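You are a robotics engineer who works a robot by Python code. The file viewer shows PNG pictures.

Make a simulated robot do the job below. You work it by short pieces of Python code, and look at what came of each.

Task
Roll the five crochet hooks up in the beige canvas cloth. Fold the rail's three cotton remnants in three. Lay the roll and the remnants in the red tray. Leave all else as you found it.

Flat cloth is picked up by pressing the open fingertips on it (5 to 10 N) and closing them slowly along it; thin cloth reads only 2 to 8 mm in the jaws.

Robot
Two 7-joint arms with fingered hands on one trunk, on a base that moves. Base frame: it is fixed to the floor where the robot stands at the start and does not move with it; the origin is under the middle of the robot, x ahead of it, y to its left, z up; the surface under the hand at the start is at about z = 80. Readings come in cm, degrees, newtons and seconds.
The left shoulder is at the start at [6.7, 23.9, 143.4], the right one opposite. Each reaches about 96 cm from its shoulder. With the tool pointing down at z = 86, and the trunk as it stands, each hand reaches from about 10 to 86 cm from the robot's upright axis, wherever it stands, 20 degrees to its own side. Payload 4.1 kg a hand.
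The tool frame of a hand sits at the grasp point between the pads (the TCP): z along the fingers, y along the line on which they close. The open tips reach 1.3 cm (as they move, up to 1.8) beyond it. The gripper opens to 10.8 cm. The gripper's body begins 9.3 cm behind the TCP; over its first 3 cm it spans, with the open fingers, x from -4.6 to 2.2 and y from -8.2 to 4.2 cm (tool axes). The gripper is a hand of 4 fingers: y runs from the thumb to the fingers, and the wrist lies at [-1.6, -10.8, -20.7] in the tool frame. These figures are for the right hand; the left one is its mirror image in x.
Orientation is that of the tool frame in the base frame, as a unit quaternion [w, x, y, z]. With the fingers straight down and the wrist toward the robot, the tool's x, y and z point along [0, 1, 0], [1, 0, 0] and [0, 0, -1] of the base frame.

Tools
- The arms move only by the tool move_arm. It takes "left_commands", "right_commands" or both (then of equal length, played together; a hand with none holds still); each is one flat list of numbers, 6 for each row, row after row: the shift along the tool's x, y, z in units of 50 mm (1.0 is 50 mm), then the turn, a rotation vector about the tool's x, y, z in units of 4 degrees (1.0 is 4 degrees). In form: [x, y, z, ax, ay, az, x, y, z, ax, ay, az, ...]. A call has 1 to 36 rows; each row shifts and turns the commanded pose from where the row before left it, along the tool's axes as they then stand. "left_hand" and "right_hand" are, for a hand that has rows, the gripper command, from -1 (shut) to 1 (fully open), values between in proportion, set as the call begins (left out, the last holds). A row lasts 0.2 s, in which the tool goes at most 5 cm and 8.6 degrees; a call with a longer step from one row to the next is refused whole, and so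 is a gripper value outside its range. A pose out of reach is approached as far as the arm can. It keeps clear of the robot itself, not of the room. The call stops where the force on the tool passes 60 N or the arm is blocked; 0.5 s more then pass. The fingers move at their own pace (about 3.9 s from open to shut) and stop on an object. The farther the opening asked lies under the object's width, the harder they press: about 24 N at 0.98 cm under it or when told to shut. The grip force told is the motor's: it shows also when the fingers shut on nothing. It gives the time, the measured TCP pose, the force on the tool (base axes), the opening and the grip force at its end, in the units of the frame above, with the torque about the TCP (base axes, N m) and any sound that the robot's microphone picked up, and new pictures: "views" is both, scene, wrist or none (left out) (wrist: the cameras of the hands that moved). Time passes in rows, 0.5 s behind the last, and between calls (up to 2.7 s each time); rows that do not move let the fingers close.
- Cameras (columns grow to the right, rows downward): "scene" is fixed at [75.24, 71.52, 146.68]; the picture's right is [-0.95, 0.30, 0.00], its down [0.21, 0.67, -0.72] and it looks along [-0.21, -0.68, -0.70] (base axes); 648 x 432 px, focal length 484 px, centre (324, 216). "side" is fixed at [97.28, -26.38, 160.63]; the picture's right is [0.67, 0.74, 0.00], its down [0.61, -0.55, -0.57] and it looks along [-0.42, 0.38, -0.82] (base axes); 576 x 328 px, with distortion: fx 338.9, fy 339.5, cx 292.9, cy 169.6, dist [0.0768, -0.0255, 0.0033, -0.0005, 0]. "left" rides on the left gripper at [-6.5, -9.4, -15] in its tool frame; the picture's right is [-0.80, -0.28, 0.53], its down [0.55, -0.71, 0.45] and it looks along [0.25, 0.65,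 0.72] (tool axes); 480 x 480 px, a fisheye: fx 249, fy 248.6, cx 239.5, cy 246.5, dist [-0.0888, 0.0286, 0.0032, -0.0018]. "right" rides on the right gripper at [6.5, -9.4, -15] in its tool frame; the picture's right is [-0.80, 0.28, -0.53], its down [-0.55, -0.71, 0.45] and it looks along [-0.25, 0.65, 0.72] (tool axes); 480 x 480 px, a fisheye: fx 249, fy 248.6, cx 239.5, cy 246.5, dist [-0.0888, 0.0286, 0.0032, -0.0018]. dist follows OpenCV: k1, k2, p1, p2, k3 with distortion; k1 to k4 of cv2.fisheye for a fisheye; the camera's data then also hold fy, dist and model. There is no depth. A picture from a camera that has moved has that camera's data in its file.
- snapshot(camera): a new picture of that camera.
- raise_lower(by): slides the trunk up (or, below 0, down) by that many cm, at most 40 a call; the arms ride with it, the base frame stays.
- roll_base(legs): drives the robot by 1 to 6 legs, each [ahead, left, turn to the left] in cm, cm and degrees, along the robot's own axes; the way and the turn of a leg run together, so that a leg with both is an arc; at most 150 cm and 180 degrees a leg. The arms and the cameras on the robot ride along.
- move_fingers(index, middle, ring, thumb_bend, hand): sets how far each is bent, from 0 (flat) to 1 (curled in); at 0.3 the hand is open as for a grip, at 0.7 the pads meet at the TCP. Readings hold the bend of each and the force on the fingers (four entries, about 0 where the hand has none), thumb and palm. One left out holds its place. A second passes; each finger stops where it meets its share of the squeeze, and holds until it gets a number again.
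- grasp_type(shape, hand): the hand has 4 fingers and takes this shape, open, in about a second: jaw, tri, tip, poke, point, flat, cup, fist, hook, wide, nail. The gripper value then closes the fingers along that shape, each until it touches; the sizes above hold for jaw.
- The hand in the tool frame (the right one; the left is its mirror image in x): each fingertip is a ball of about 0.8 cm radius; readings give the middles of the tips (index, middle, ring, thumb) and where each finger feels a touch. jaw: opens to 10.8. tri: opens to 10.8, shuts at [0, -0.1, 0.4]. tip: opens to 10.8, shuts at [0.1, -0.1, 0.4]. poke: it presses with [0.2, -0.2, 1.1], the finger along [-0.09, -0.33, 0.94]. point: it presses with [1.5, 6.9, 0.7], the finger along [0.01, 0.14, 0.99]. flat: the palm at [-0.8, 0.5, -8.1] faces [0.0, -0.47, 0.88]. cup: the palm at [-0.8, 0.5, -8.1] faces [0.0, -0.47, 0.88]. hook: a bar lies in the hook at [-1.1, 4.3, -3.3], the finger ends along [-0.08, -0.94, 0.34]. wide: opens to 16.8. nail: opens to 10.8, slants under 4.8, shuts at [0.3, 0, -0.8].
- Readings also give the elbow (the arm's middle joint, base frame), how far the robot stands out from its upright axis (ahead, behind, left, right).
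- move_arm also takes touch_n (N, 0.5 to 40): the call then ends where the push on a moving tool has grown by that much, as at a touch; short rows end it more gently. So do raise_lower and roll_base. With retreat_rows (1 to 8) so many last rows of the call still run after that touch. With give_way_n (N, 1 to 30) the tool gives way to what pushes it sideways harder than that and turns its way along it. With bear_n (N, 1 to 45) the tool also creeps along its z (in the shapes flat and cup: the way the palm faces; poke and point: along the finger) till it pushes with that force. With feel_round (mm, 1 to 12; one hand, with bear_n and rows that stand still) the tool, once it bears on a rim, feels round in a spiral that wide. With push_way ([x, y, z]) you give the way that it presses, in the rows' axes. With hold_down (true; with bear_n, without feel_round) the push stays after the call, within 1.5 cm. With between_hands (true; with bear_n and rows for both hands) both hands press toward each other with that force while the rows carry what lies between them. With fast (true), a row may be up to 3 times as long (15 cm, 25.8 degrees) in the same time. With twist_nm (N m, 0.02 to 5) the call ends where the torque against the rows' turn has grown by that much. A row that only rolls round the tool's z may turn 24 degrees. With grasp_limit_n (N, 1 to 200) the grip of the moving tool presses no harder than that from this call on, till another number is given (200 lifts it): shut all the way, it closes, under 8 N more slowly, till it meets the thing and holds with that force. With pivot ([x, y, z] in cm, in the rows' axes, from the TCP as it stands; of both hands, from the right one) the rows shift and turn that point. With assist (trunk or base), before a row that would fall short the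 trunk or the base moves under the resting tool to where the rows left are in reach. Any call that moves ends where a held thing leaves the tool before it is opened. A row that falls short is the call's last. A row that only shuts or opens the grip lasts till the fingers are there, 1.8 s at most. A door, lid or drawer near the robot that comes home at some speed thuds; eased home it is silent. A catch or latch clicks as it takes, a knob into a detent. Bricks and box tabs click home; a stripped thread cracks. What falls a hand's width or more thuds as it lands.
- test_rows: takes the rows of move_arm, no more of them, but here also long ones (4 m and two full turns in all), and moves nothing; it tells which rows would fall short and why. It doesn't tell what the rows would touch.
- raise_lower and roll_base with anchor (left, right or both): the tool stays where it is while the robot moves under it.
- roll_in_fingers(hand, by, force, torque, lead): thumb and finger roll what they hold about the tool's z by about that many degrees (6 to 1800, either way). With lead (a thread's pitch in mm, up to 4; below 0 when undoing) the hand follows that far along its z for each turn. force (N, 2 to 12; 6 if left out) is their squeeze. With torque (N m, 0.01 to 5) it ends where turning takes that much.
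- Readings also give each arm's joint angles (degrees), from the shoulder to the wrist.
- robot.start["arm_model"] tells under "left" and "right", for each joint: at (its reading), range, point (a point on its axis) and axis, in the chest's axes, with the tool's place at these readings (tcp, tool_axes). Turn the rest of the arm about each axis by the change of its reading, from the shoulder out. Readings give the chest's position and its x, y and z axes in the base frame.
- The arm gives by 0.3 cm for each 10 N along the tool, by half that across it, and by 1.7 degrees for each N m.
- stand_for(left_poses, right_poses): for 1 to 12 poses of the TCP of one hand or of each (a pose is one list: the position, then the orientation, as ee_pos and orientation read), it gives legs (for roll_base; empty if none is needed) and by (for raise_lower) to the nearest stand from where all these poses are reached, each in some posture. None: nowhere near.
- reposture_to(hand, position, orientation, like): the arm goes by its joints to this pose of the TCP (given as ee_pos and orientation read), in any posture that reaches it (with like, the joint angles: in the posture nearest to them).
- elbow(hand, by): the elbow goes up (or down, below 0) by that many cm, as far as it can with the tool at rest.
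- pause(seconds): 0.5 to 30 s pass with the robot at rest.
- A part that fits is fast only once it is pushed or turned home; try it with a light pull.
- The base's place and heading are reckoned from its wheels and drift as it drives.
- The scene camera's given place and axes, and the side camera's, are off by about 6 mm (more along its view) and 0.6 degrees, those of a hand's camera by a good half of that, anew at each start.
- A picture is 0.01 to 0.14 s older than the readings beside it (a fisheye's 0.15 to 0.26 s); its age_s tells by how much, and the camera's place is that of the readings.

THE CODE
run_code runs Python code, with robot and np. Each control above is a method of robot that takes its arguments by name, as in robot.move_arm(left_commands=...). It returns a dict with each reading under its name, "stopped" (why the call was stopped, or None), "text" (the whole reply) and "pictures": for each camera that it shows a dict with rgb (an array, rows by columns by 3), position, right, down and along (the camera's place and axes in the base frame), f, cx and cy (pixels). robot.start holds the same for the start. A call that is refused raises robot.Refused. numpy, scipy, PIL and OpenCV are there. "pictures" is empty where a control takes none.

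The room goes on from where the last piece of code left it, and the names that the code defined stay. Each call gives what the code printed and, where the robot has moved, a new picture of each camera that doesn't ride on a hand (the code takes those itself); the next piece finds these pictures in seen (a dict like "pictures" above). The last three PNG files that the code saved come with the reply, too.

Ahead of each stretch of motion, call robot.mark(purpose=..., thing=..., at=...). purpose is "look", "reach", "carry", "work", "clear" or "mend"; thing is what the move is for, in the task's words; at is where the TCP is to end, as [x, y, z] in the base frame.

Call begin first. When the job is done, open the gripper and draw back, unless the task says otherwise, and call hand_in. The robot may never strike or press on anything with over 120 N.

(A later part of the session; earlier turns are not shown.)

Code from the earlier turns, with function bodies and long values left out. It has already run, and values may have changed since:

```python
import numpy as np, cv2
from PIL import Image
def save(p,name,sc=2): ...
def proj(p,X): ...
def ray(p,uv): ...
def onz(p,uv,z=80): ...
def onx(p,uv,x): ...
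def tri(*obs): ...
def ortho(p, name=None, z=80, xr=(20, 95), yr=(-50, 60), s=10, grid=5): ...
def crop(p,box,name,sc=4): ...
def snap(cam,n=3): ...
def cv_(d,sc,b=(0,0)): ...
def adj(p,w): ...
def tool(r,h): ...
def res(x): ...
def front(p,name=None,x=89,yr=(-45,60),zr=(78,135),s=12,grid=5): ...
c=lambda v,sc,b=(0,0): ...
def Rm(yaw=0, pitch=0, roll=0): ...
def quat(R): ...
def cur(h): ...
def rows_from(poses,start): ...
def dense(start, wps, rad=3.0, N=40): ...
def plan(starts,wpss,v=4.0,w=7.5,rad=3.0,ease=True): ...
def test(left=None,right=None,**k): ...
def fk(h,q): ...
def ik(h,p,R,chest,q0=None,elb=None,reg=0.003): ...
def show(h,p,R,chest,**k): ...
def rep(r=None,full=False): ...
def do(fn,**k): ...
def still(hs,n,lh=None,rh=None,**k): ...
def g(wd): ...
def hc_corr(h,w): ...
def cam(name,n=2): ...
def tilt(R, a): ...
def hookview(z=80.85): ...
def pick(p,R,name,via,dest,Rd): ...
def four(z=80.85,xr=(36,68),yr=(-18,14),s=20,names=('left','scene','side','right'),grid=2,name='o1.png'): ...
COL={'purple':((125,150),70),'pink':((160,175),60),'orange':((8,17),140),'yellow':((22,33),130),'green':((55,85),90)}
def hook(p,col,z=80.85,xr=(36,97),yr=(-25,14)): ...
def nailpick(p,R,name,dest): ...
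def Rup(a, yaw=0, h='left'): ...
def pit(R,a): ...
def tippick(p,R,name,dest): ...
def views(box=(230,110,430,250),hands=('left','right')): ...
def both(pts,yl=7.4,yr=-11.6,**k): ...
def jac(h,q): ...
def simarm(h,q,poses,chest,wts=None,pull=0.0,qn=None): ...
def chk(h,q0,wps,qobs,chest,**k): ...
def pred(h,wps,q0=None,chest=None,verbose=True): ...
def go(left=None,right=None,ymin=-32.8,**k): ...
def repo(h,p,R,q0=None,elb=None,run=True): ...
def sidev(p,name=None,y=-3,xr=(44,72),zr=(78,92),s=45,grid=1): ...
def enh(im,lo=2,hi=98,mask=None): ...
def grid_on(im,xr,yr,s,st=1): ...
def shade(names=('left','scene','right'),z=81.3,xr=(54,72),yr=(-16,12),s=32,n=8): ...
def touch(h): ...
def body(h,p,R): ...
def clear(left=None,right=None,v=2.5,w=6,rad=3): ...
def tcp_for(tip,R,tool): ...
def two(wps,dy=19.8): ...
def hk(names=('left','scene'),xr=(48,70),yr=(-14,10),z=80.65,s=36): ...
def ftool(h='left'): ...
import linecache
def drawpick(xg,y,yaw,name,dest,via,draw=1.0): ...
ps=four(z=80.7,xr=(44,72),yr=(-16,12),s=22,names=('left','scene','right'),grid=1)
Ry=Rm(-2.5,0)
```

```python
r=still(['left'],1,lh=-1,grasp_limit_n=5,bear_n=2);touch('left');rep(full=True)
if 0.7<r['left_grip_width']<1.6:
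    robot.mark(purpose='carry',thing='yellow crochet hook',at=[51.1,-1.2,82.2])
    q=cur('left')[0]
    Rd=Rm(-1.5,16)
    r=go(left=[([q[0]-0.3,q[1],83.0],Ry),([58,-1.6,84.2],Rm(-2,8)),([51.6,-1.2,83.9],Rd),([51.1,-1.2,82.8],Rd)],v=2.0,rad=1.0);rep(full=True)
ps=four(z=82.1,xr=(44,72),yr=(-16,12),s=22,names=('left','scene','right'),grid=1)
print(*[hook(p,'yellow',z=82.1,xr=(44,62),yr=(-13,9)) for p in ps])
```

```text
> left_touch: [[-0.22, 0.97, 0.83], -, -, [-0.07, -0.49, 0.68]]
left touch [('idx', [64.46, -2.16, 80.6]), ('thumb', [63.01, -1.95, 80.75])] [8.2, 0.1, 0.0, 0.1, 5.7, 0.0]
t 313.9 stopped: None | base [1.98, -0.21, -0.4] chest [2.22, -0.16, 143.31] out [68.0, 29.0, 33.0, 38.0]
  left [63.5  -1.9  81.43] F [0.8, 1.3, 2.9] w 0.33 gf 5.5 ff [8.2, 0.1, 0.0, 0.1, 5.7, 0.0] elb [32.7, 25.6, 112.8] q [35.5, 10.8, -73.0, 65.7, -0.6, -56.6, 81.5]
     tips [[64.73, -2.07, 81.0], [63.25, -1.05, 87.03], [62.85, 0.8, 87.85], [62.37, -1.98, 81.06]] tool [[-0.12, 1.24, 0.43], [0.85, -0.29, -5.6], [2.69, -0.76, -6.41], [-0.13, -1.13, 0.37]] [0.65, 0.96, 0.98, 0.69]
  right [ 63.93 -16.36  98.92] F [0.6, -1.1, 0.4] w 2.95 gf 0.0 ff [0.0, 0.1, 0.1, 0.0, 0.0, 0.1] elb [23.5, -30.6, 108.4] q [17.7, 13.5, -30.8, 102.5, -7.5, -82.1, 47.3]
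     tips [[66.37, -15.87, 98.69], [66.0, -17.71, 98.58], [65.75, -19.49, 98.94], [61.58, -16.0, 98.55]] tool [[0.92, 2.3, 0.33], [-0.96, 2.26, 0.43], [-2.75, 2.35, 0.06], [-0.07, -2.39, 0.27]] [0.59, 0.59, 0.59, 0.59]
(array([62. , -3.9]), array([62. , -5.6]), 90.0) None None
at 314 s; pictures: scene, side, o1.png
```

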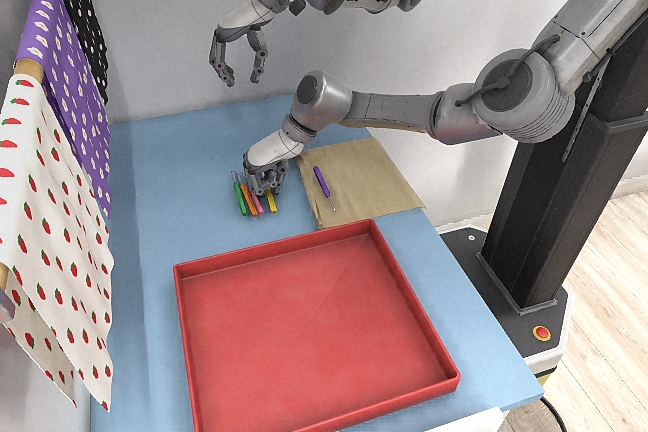

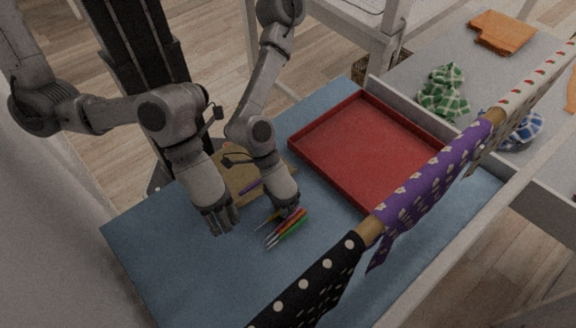

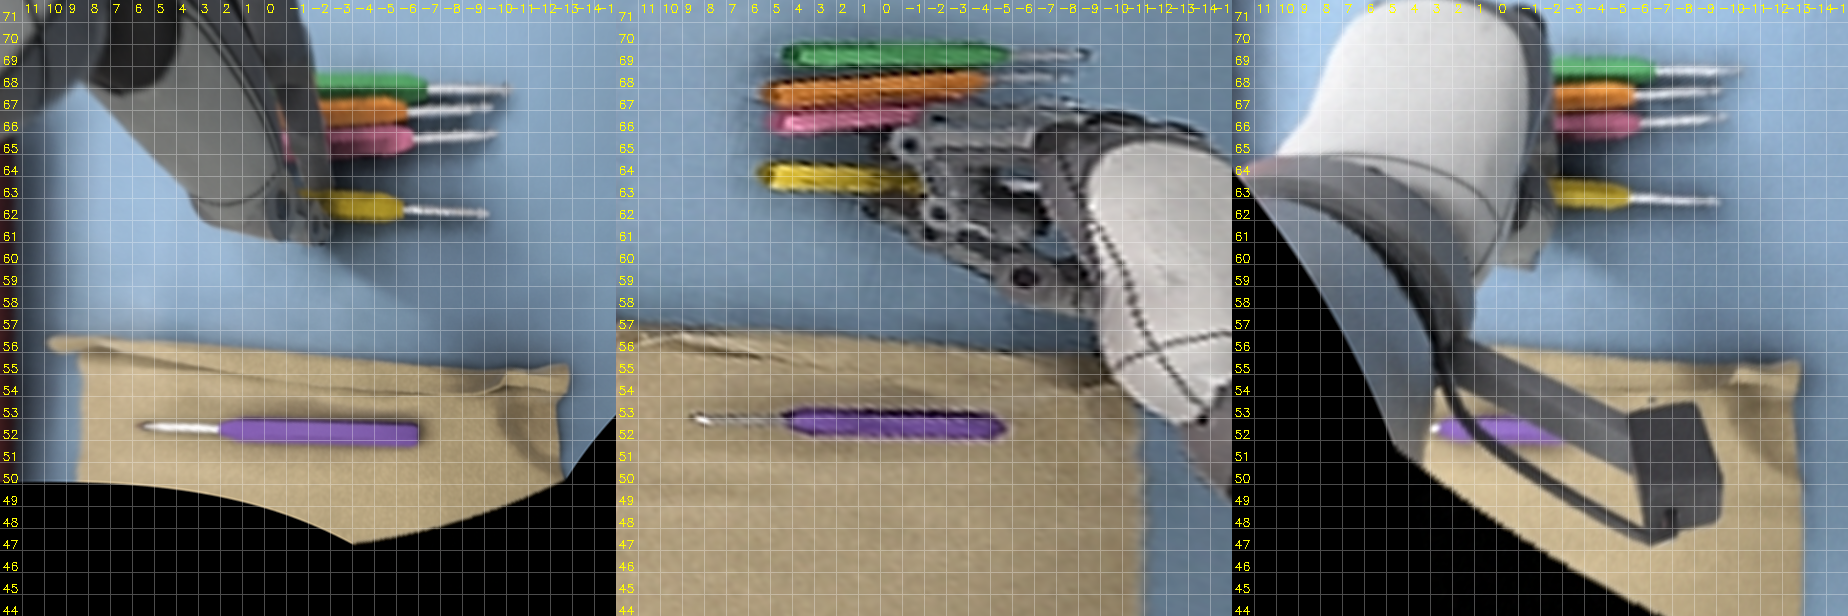

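```python
robot.mark(purpose='carry',thing='yellow crochet hook',at=[50.8,-1.2,82.2])
q=cur('left')[0]
Rd=Rm(0,16)
r=go(left=[([q[0]-0.2,q[1],83.0],Ry),([58,-1.6,84.2],Rm(-1,8)),([51.3,-1.2,83.9],Rd),([50.8,-1.2,82.8],Rd)],v=1.8,rad=1.0);rep(full=True);touch('left')
ps=four(z=82.1,xr=(44,72),yr=(-16,12),s=22,names=('left','scene','right'),grid=1)
print(*[hook(p,'yellow',z=82.1,xr=(44,62),yr=(-13,9)) for p in ps])
```

```text
> stopped in row 4 (left hand): the held thing left the tool; the commanded pose is now the measured one
t 315.1 stopped: stopped in row 4 (left hand): the held thing left the tool; the commanded pose is now the measured one | base [1.98, -0.21, -0.4] chest [2.25, -0.14, 143.31] out [68.0, 29.0, 36.0, 38.0]
  left [60.23 -1.65 83.6 ] F [1.2, 0.7, 0.3] w 0.0 gf 3.2 ff [0.0, 0.0, 0.0, 0.0, 0.0, 0.1] elb [30.1, 28.3, 111.2] q [30.5, 14.0, -72.8, 76.4, -9.7, -62.5, 85.2]
     tips [[60.88, -1.81, 83.2], [59.46, -0.7, 88.62], [59.02, 1.16, 89.51], [59.68, -1.73, 83.11]] tool [[-0.14, 0.62, 0.45], [0.9, -0.39, -5.07], [2.74, -0.8, -6.01], [-0.09, -0.59, 0.44]] [0.68, 0.93, 0.95, 0.7]
  right [ 63.96 -16.35  98.9 ] F [1.3, 0.2, 0.6] w 2.95 gf 0.1 ff [0.0, 0.0, 0.0, 0.0, 0.1, 0.1] elb [23.5, -30.6, 108.4] q [17.8, 13.5, -30.8, 102.4, -7.4, -82.1, 47.3]
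     tips [[66.4, -15.86, 98.67], [66.03, -17.7, 98.56], [65.78, -19.48, 98.92], [61.61, -15.99, 98.53]] tool [[0.92, 2.3, 0.33], [-0.96, 2.26, 0.43], [-2.75, 2.35, 0.06], [-0.07, -2.39, 0.27]] [0.59, 0.59, 0.59, 0.59]
left touch [] [0.0, 0.0, 0.0, 0.0, 0.0, 0.1]
(array([61.69, -2.19]), array([61.61, -6.1 ]), 88.8) None None
at 315 s; pictures: scene, side, o1.png
```

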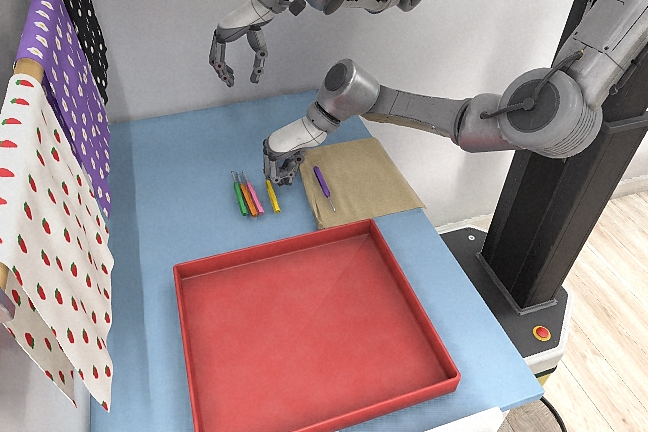

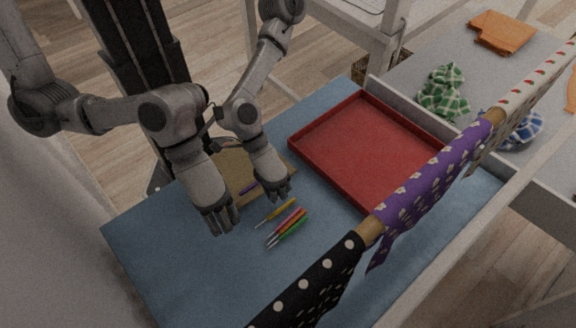

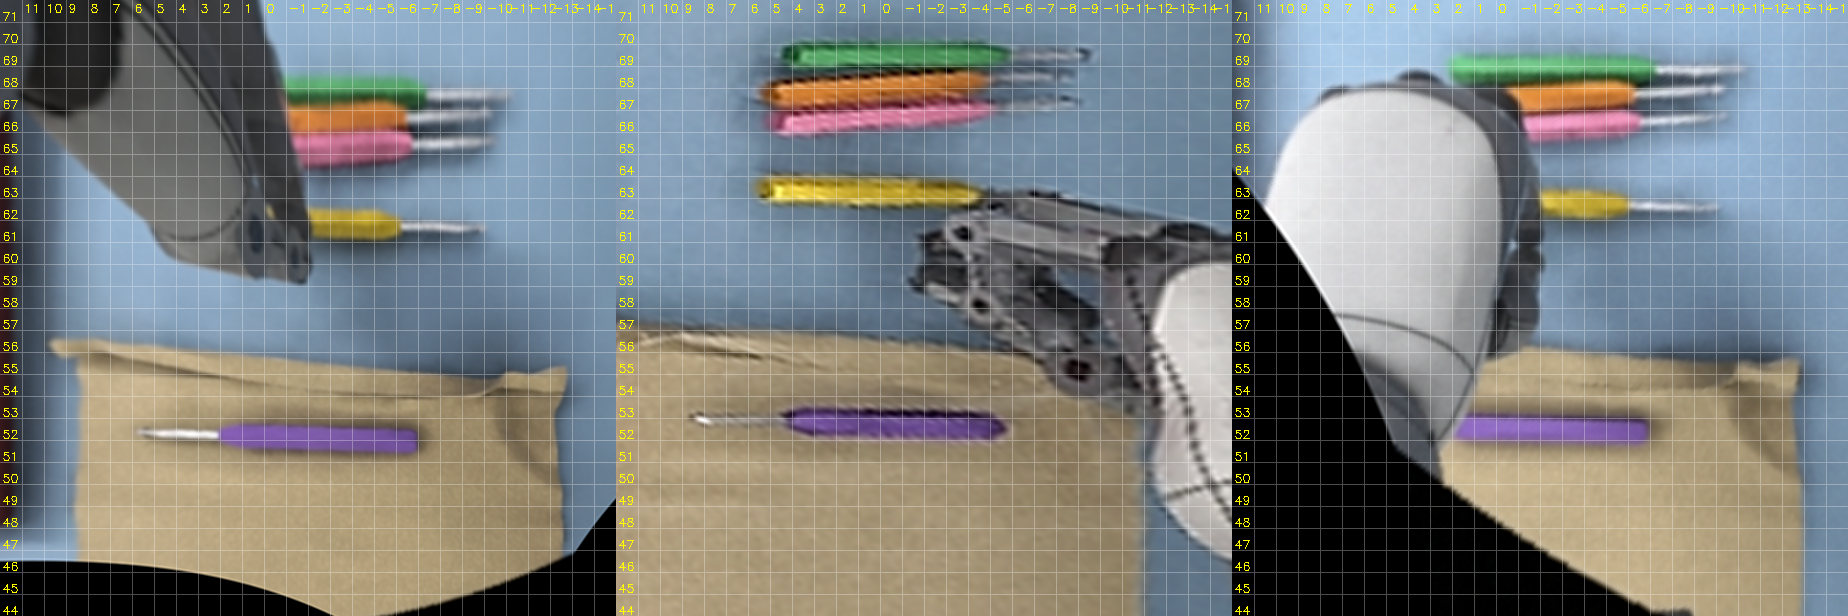

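```python
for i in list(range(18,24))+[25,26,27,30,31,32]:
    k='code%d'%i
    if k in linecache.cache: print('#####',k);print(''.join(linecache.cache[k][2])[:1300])
print(*[hook(p,'yellow',z=80.58,xr=(58,70),yr=(-13,9)) for p in ps])
```

```text
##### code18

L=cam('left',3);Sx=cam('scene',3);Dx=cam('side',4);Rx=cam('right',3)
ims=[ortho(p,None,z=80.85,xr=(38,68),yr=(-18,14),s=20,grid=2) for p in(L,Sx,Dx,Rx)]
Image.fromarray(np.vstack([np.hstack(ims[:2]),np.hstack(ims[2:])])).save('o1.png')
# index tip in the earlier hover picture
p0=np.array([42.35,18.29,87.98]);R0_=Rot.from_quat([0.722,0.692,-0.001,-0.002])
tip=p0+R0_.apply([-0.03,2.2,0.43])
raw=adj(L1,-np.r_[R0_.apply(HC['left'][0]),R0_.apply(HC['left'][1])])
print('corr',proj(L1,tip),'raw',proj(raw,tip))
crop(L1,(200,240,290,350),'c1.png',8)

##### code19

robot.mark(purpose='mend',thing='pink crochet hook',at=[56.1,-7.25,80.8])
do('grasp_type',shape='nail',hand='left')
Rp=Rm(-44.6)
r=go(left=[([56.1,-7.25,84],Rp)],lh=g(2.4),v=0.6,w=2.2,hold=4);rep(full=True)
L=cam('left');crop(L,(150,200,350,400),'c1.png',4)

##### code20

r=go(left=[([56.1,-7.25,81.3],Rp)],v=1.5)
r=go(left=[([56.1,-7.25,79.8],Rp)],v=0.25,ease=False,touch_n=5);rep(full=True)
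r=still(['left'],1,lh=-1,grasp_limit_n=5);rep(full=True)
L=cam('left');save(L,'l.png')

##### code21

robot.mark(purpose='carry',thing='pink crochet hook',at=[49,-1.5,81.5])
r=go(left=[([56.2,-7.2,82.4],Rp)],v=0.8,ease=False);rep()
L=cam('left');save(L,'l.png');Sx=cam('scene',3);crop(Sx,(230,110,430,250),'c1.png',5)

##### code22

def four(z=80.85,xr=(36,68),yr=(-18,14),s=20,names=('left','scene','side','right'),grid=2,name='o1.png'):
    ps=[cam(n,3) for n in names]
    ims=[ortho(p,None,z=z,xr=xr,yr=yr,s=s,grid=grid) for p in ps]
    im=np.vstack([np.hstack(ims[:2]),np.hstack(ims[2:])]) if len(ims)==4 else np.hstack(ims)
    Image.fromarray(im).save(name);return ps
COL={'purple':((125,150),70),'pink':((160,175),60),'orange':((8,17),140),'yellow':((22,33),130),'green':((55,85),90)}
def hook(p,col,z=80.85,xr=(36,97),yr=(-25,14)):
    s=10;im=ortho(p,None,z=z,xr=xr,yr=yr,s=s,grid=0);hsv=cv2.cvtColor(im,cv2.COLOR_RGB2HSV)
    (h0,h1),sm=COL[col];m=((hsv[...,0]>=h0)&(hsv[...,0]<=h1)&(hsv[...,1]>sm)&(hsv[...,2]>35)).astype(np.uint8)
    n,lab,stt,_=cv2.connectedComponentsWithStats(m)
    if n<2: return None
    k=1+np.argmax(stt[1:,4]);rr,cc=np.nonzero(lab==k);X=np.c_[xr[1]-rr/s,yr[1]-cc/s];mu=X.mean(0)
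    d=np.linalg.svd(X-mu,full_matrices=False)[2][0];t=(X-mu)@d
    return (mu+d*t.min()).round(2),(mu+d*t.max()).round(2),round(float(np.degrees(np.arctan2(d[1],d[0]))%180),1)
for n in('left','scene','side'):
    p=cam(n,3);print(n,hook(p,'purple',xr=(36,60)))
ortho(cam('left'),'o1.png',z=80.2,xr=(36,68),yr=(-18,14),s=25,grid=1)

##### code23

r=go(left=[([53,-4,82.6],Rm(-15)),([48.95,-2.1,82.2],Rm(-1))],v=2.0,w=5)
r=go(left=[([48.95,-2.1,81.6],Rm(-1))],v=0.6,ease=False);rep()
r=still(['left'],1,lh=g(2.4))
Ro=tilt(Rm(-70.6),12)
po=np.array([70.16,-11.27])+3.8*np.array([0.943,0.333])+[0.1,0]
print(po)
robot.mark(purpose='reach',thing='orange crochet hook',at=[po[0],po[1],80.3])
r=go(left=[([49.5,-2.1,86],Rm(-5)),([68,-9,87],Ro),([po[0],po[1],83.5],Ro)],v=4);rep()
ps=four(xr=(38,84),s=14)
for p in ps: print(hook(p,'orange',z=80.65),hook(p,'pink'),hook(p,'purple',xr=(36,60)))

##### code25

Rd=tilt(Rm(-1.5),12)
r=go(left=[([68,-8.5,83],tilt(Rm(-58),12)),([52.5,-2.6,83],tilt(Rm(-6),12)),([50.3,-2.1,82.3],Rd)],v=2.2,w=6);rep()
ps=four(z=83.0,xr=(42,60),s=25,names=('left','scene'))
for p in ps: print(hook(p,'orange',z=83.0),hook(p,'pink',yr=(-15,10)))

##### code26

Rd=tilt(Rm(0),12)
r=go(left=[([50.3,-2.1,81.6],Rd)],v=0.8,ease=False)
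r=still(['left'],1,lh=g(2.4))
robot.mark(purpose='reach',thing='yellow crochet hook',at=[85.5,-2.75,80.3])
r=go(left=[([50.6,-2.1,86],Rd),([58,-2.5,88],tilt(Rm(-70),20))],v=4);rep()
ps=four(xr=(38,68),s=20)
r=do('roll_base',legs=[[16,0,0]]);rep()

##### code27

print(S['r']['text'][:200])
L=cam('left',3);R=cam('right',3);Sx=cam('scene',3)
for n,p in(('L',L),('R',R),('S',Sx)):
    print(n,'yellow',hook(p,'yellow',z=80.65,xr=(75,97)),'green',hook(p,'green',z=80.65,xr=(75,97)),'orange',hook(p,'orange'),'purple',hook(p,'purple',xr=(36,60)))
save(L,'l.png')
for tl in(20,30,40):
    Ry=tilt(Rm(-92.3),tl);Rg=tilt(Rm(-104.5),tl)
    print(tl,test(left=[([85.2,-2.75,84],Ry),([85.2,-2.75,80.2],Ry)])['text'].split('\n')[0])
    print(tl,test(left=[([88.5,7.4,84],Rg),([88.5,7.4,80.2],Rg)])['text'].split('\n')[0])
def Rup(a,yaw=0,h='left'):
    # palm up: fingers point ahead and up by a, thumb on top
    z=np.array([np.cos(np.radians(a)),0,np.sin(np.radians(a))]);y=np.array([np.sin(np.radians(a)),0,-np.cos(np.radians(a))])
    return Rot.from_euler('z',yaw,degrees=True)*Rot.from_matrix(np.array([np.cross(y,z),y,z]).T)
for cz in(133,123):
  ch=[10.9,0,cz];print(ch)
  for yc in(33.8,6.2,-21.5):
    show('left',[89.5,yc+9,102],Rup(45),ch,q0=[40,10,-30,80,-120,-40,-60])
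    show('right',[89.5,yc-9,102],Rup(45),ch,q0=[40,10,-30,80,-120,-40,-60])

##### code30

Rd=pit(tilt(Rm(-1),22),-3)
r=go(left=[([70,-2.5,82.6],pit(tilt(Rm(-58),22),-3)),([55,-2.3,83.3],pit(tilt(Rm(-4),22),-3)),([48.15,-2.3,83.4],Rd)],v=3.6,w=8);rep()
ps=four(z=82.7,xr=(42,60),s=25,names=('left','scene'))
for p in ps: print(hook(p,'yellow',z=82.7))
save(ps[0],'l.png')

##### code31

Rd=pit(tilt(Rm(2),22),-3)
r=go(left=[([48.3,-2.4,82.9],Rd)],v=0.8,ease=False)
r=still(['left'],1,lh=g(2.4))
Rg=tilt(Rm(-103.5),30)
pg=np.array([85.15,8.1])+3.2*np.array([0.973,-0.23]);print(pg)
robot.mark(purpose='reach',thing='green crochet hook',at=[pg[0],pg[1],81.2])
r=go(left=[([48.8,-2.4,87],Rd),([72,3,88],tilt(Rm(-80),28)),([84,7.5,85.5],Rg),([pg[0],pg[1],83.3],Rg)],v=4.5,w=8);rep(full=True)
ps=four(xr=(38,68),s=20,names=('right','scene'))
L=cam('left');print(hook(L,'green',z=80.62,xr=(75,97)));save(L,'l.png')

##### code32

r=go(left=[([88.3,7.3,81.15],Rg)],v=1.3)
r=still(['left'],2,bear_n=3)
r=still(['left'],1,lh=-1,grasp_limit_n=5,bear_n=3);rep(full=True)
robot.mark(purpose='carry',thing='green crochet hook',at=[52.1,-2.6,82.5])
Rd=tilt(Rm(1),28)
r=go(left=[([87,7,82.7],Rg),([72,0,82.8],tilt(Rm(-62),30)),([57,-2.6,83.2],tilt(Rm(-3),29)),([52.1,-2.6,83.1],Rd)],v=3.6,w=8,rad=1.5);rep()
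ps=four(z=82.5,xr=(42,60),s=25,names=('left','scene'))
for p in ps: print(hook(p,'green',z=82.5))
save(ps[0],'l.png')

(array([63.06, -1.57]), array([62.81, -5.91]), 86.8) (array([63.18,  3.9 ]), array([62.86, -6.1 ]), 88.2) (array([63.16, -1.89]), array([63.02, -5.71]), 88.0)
at 315 s; pictures: none, as the robot has not moved
```

```python
robot.mark(purpose='mend',thing='yellow crochet hook',at=[63.0,-1.9,80.3])
do('grasp_type',shape='nail',hand='left')
Ry=Rm(-2,0)
r=go(left=[([62.0,-1.8,83.6],Ry),([62.95,-1.9,82.3],Ry)],lh=g(2.3),v=0.25,rad=1,hold=2);rep(full=True)
L=cam('left',2);crop(L,(170,200,350,350),'c1.png',7)
```

```text
t 319.5 stopped: None | base [1.98, -0.21, -0.4] chest [2.26, -0.15, 143.31] out [68.0, 29.0, 34.0, 38.0]
  left [62.91 -1.86 82.27] F [-0.7, 0.6, 0.1] w 2.4 gf 0.1 ff [0.1, 0.1, 0.1, 0.1, 0.0, 0.0] elb [32.1, 26.0, 112.4] q [34.2, 11.2, -71.3, 68.6, -1.5, -59.1, 80.6]
     tips [[64.84, -2.01, 83.06], [62.55, -0.95, 87.34], [62.19, 0.9, 88.28], [60.92, -1.81, 83.14]] tool [[-0.09, 1.93, -0.79], [0.9, -0.39, -5.07], [2.74, -0.8, -6.01], [-0.01, -1.99, -0.87]] [0.7, 0.93, 0.95, 0.3]
  right [ 63.94 -16.35  98.91] F [1.4, 0.0, 0.8] w 2.95 gf 0.1 ff [0.1, 0.1, 0.0, 0.1, 0.1, 0.0] elb [23.5, -30.6, 108.3] q [17.7, 13.5, -30.8, 102.5, -7.5, -82.2, 47.3]
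     tips [[66.38, -15.86, 98.68], [66.01, -17.7, 98.57], [65.76, -19.48, 98.93], [61.59, -15.99, 98.54]] tool [[0.92, 2.3, 0.33], [-0.96, 2.26, 0.43], [-2.75, 2.35, 0.06], [-0.07, -2.39, 0.27]] [0.59, 0.59, 0.59, 0.59]
at 320 s; pictures: scene, side, c1.png
```

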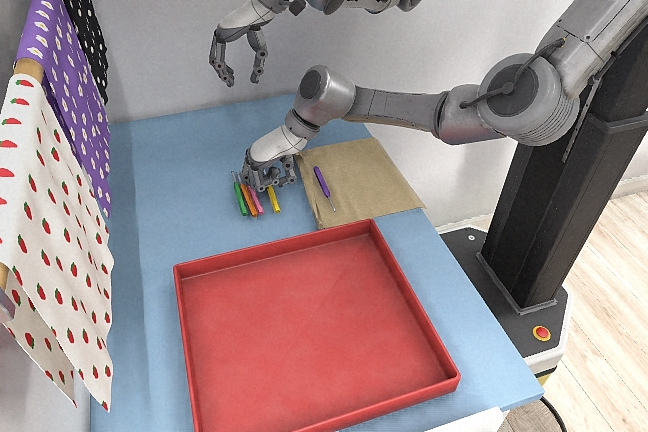

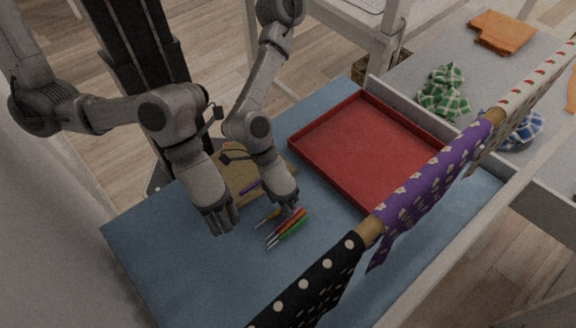

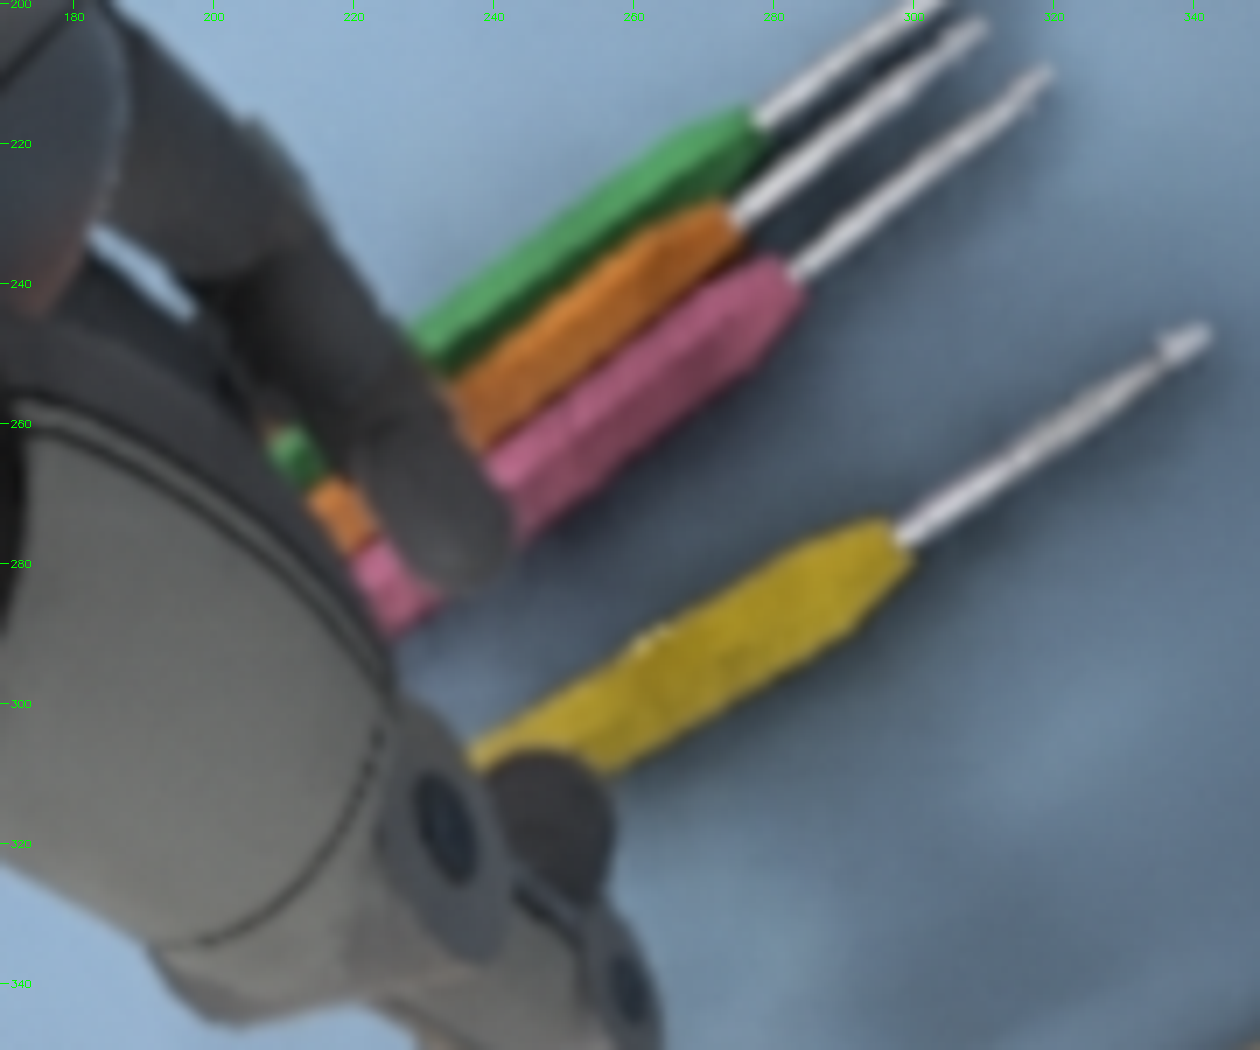

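```python
r=nailpick([62.9,-1.9],Ry,'yellow crochet hook',[50.9,-1.2,81.5]);touch('left')
if 0.7<r['left_grip_width']<1.7:
    Rd=Rm(-1.5,10)
    r=go(left=[([58,-1.6,83.2],Rm(-2,5)),([51.4,-1.2,83.0],Rd),([50.85,-1.2,82.0],Rd)],v=2.0,rad=1.0);rep(full=True);touch('left')
ps=four(z=82.3,xr=(44,72),yr=(-16,12),s=22,names=('left','scene','right'),grid=1)
print(*[hook(p,'yellow',z=82.3,xr=(44,62),yr=(-13,9)) for p in ps])
```

```text
> left_touch: [[0.0, 3.62, -1.03], -, -, -]
   > left_touch: [[0.01, 3.61, -0.97], -, -, -]
t 321.1 stopped: None | base [1.98, -0.21, -0.4] chest [2.21, -0.15, 143.31] out [68.0, 29.0, 33.0, 38.0]
  left [62.88 -1.97 80.47] F [1.0, 0.3, 3.1] w 2.38 gf 0.1 ff [3.7, 0.0, 0.0, 0.1, 0.0, 0.1] elb [31.8, 25.2, 112.0] q [33.7, 9.8, -71.8, 64.3, -2.8, -55.6, 81.3]
     tips [[64.74, -2.19, 81.27], [62.5, -1.05, 85.54], [62.16, 0.81, 86.47], [60.89, -1.9, 81.33]] tool [[-0.15, 1.87, -0.79], [0.9, -0.39, -5.07], [2.74, -0.8, -6.01], [-0.01, -1.99, -0.87]] [0.7, 0.93, 0.95, 0.3]
  right [ 63.94 -16.36  98.91] F [1.0, 0.2, 0.8] w 2.95 gf 0.1 ff [0.0, 0.0, 0.0, 0.1, 0.0, 0.1] elb [23.5, -30.6, 108.4] q [17.8, 13.5, -30.8, 102.4, -7.5, -82.1, 47.3]
     tips [[66.38, -15.87, 98.68], [66.01, -17.71, 98.57], [65.76, -19.49, 98.93], [61.59, -16.0, 98.54]] tool [[0.92, 2.3, 0.33], [-0.96, 2.26, 0.43], [-2.75, 2.35, 0.06], [-0.07, -2.39, 0.27]] [0.59, 0.59, 0.59, 0.59]
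   > left_touch: [[-0.17, 0.48, -0.49], -, -, [0.14, -0.74, -0.36]]
t 322.6 stopped: None | base [1.98, -0.21, -0.4] chest [2.24, -0.15, 143.31] out [68.0, 29.0, 33.0, 38.0]
  left [62.86 -1.89 80.38] F [0.8, 0.8, 1.1] w 0.75 gf 4.9 ff [3.7, 0.0, 0.0, 0.1, 3.9, 0.0] elb [31.8, 25.2, 112.0] q [33.8, 9.8, -71.8, 64.2, -2.5, -55.6, 81.1]
     tips [[63.89, -2.18, 81.19], [62.58, -0.92, 85.86], [62.17, 0.81, 86.72], [61.55, -1.97, 81.3]] tool [[-0.25, 1.04, -0.81], [0.96, -0.33, -5.48], [2.67, -0.81, -6.34], [-0.13, -1.31, -0.92]] [0.73, 0.96, 0.98, 0.3]
  right [ 63.94 -16.35  98.92] F [0.9, 0.2, 0.7] w 2.95 gf 0.0 ff [0.1, 0.0, 0.1, 0.0, 0.0, 0.0] elb [23.5, -30.6, 108.4] q [17.7, 13.5, -30.8, 102.5, -7.5, -82.2, 47.3]
     tips [[66.38, -15.86, 98.69], [66.01, -17.7, 98.58], [65.76, -19.48, 98.94], [61.59, -15.99, 98.55]] tool [[0.92, 2.3, 0.33], [-0.96, 2.26, 0.43], [-2.75, 2.35, 0.06], [-0.07, -2.39, 0.27]] [0.59, 0.59, 0.59, 0.59]
   > left_touch: [[-0.24, 0.48, -0.42], -, -, [0.25, -0.67, -0.34]]
t 323.6 stopped: None | base [1.98, -0.21, -0.4] chest [2.26, -0.14, 143.31] out [68.0, 29.0, 34.0, 38.0]
  left [62.86 -1.84 82.37] F [1.0, 1.7, -0.7] w 0.62 gf 4.9 ff [3.4, 0.0, 0.0, 0.1, 3.6, 0.1] elb [32.0, 26.1, 112.2] q [33.9, 11.2, -70.7, 69.0, -1.6, -59.0, 79.6]
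  right [ 63.94 -16.35  98.91] F [0.8, 0.1, 0.6] w 2.95 gf 0.0 ff [0.0, 0.0, 0.0, 0.0, 0.0, 0.0] elb [23.5, -30.6, 108.3] q [17.7, 13.5, -30.8, 102.5, -7.5, -82.2, 47.3]
left touch [('idx', [63.33, -2.1, 82.79]), ('thumb', [62.2, -1.56, 82.71])] [3.4, 0.0, 0.0, 0.1, 3.6, 0.1]
(array([62. , -4.4]), array([62. , -5.3]), 90.0) None (array([62. , -4.5]), array([62. , -5.1]), 90.0)
at 324 s; pictures: scene, side, o1.png
```

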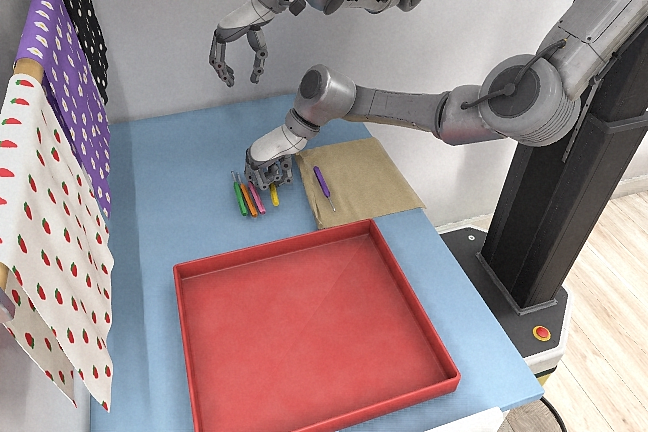

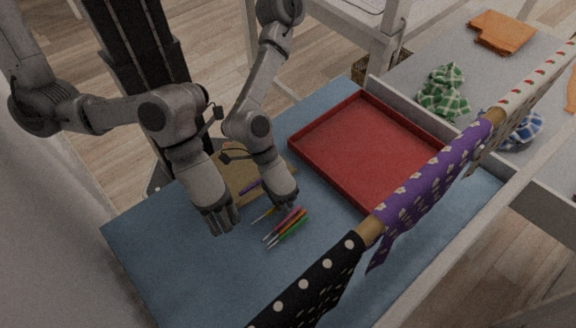

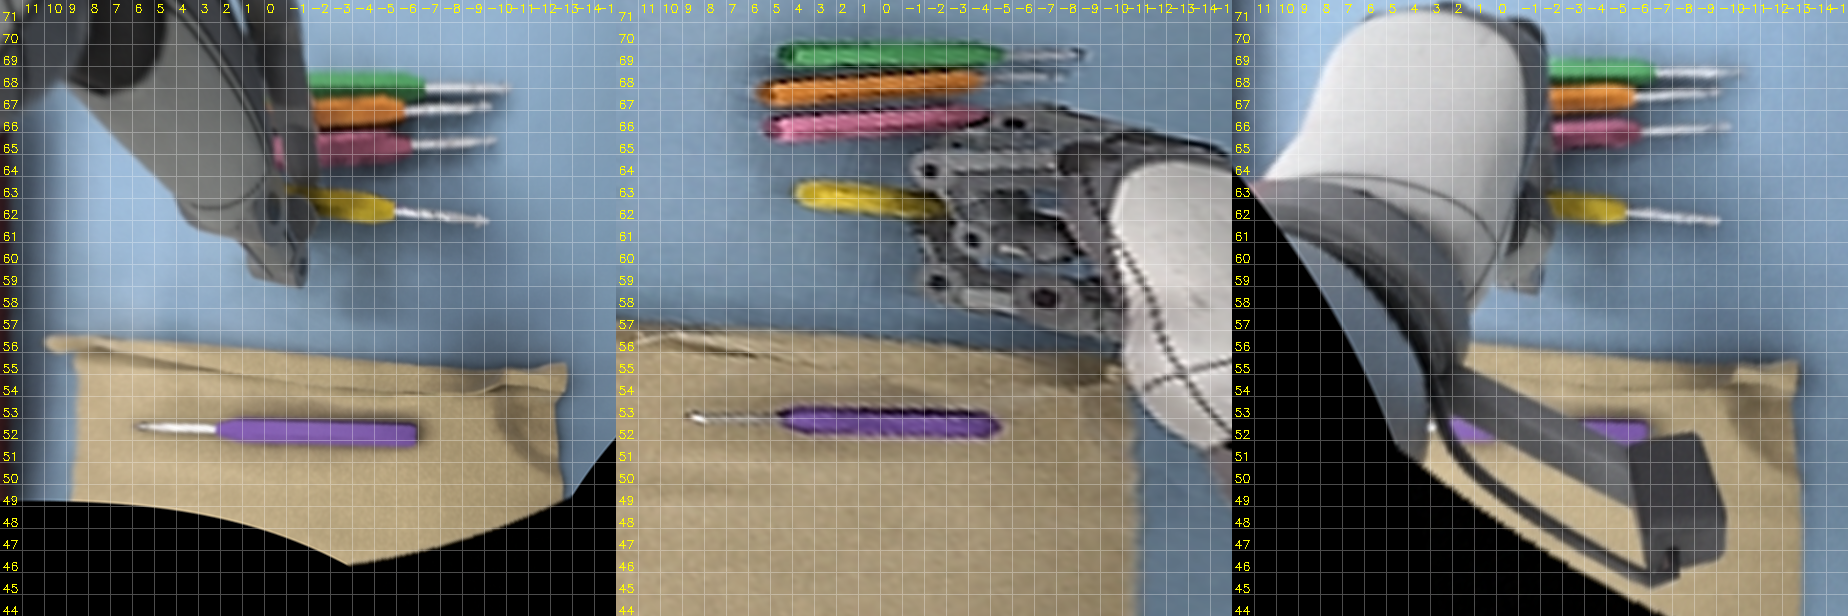

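```python
print(*[hook(p,'yellow',z=82.7,xr=(58,66),yr=(-13,9)) for p in ps])
Rd=Rm(3,12)
r=go(left=[([58,-1.6,83.0],Rm(0,5)),([51.5,-1.2,82.9],Rd),([51.05,-1.2,81.6],Rd)],v=1.8,rad=1.0);rep(full=True);touch('left')
ps=four(z=81.9,xr=(44,72),yr=(-16,12),s=22,names=('left','scene','right'),grid=1)
print(*[hook(p,'yellow',z=81.9,xr=(44,62),yr=(-13,9)) for p in ps])
```

```text
(array([63.01, -1.26]), array([62.1 , -5.86]), 78.9) (array([63.35,  4.01]), array([62.69, -2.41]), 84.1) (array([62.74, -2.45]), array([62.27, -5.81]), 82.1)
   > left_touch: [[-0.08, 0.45, -0.36], -, -, [0.2, -0.79, -0.34]]
t 325.9 stopped: None | base [1.98, -0.21, -0.4] chest [2.2, -0.15, 143.31] out [68.0, 29.0, 36.0, 38.0]
  left [51.1  -1.4  81.49] F [1.0, 1.6, -1.2] w 0.62 gf 4.8 ff [4.1, 0.0, 0.0, 0.0, 4.3, 0.0] elb [22.6, 29.2, 107.7] q [19.0, 13.8, -76.8, 80.7, -30.3, -69.3, 96.9]
     tips [[51.86, -1.7, 82.42], [49.42, -0.59, 87.42], [49.01, 1.26, 88.17], [49.63, -1.6, 82.12]] tool [[-0.34, 0.92, -0.75], [0.87, -0.36, -6.15], [2.74, -0.51, -6.95], [-0.13, -1.31, -0.92]] [0.73, 0.99, 1.0, 0.29]
  right [ 63.97 -16.35  98.9 ] F [1.1, -0.5, 0.4] w 2.95 gf 0.1 ff [0.1, 0.0, 0.1, 0.1, 0.1, 0.0] elb [23.5, -30.6, 108.4] q [17.8, 13.5, -30.8, 102.3, -7.4, -82.1, 47.3]
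     tips [[66.41, -15.86, 98.67], [66.04, -17.7, 98.56], [65.79, -19.48, 98.92], [61.62, -15.99, 98.53]] tool [[0.92, 2.3, 0.33], [-0.96, 2.26, 0.43], [-2.75, 2.35, 0.06], [-0.07, -2.39, 0.27]] [0.59, 0.59, 0.59, 0.59]
left touch [('idx', [51.47, -1.46, 81.94]), ('thumb', [50.25, -1.24, 81.66])] [4.1, 0.0, 0.0, 0.0, 4.3, 0.0]
(array([51.12, -0.77]), array([50.21, -5.74]), 79.5) (array([51.07,  4.7 ]), array([51.07, -0.7 ]), 89.9) (array([50.98, -1.4 ]), array([51.08, -5.41]), 91.5)
at 326 s; pictures: scene, side, o1.png
```

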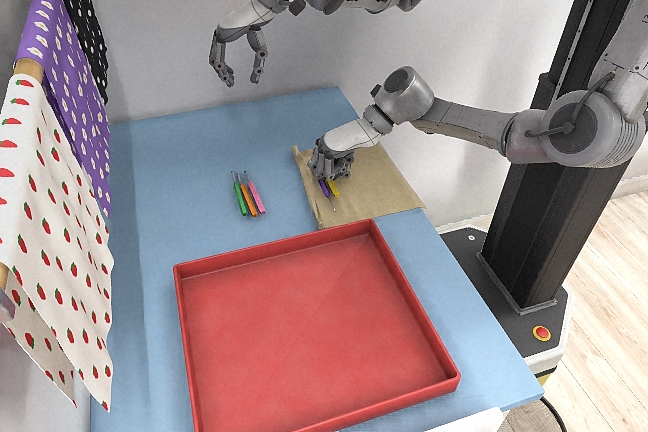

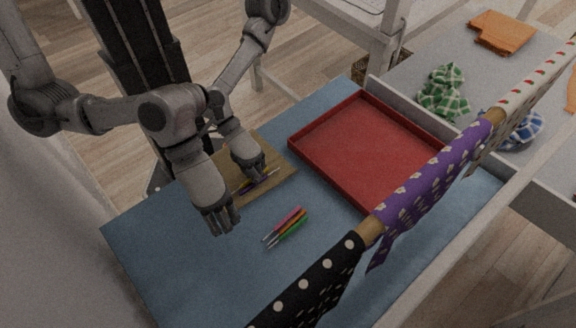

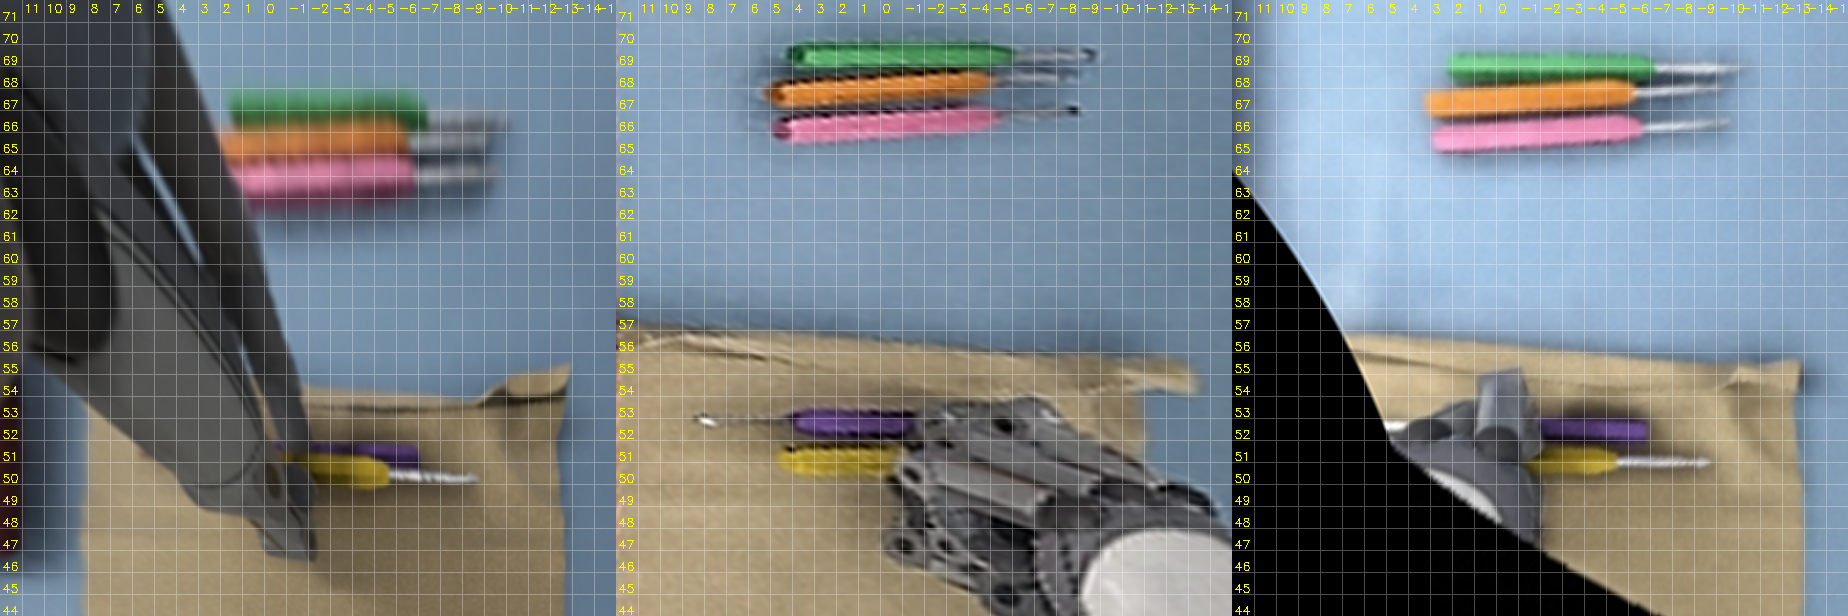

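```python
r=still(['left'],1,lh=g(2.0))
def slideout(xc,y,yaw,name,via,draw=2.3):
    R=Rm(yaw,0);u=np.array([np.cos(np.radians(yaw)),np.sin(np.radians(yaw)),0])
    p=np.array([xc,y,81.12])-1.35*u
    robot.mark(purpose='reach',thing=name,at=p.round(1).tolist())
    r=go(left=via+[(p+[0,0,1.5],R),(p,R)],lh=g(2.4),v=2.3,rad=1.0);touch('left')
    f=r['left_finger forces'][0];dz=0
    if f<0.8: dz=-0.15
    if f>6: dz=0.1
    p=p+[0,0,dz]
    robot.mark(purpose='work',thing=name,at=(p-draw*u).round(1).tolist())
    r=go(left=[(p-0.1*u,R),(p-draw*u,R)],v=0.8,rad=0.05,ease=False);touch('left')
    return r
r=slideout(66.2,-2.3,4.3,'pink crochet hook',[([51.2,-1.4,84.0],Rm(3,10)),([58,-1.8,84.3],Rm(4,3))]);rep(full=True)
ps=four(z=80.7,xr=(44,72),yr=(-16,12),s=22,names=('left','scene','right'),grid=1)
for k in COL: print(k,*[hook(p,k,z=80.75 if k in('yellow','purple') else 80.6,xr=(44,76),yr=(-13,9)) for p in ps])
```

```text
left touch [] [0.0, 0.0, 0.0, 0.1, 0.1, 0.0]
left touch [] [0.0, 0.0, 0.1, 0.0, 0.1, 0.1]
t 330.8 stopped: None | base [1.98, -0.21, -0.4] chest [2.26, -0.14, 143.31] out [68.0, 29.0, 32.0, 38.0]
  left [62.66 -2.53 80.94] F [0.7, 1.4, -0.2] w 2.33 gf 0.1 ff [0.0, 0.0, 0.1, 0.0, 0.1, 0.1] elb [31.0, 23.39, 111.5] q [32.8, 6.9, -69.3, 63.2, -5.4, -61.0, 85.1]
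     tips [[64.7, -2.46, 81.65], [62.09, -1.61, 86.0], [61.69, 0.17, 86.95], [60.6, -2.67, 81.76]] tool [[-0.09, 2.04, -0.7], [0.97, -0.47, -5.06], [2.77, -0.73, -6.01], [0.02, -2.06, -0.83]] [0.7, 0.93, 0.95, 0.29]
  right [ 63.96 -16.35  98.92] F [0.0, 0.2, -1.4] w 2.95 gf 0.1 ff [0.0, 0.1, 0.1, 0.0, 0.0, 0.1] elb [23.5, -30.6, 108.4] q [17.7, 13.5, -30.8, 102.5, -7.5, -82.2, 47.3]
     tips [[66.4, -15.86, 98.69], [66.03, -17.7, 98.58], [65.78, -19.48, 98.94], [61.61, -15.99, 98.55]] tool [[0.92, 2.3, 0.33], [-0.96, 2.26, 0.43], [-2.75, 2.35, 0.06], [-0.07, -2.39, 0.27]] [0.59, 0.59, 0.59, 0.59]
purple (array([52.47,  2.9 ]), array([52.15, -6.91]), 88.2) (array([52.46,  2.9 ]), array([52.11, -7.2 ]), 88.0) (array([51.87, -3.99]), array([52.41, -1.66]), 77.1)
pink (array([63.68, -6.79]), array([63.43, -0.81]), 92.4) (array([63.3, -2.9]), array([63.02,  3.2 ]), 92.7) (array([63.69, -2.7 ]), array([63.75, -6.7 ]), 90.9)
orange (array([68.12, -2.2 ]), array([68.15, -6.2 ]), 90.5) (array([67.64,  3.7 ]), array([68.17, -6.3 ]), 93.0) (array([68.27, -3.2 ]), array([68.28, -6.  ]), 90.2)
yellow (array([51.07,  4.5 ]), array([50.9 , -5.51]), 89.0) (array([50.98,  4.51]), array([50.71, -5.79]), 88.5) (array([50.82, -3.01]), array([51.05, -0.67]), 84.5)
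green (array([69.8 , -1.69]), array([69.39, -7.44]), 85.9) (array([69.34,  2.9 ]), array([69.43, -7.5 ]), 90.5) (array([69.68, -2.79]), array([69.47, -7.02]), 87.1)
at 331 s; pictures: scene, side, o1.png
```

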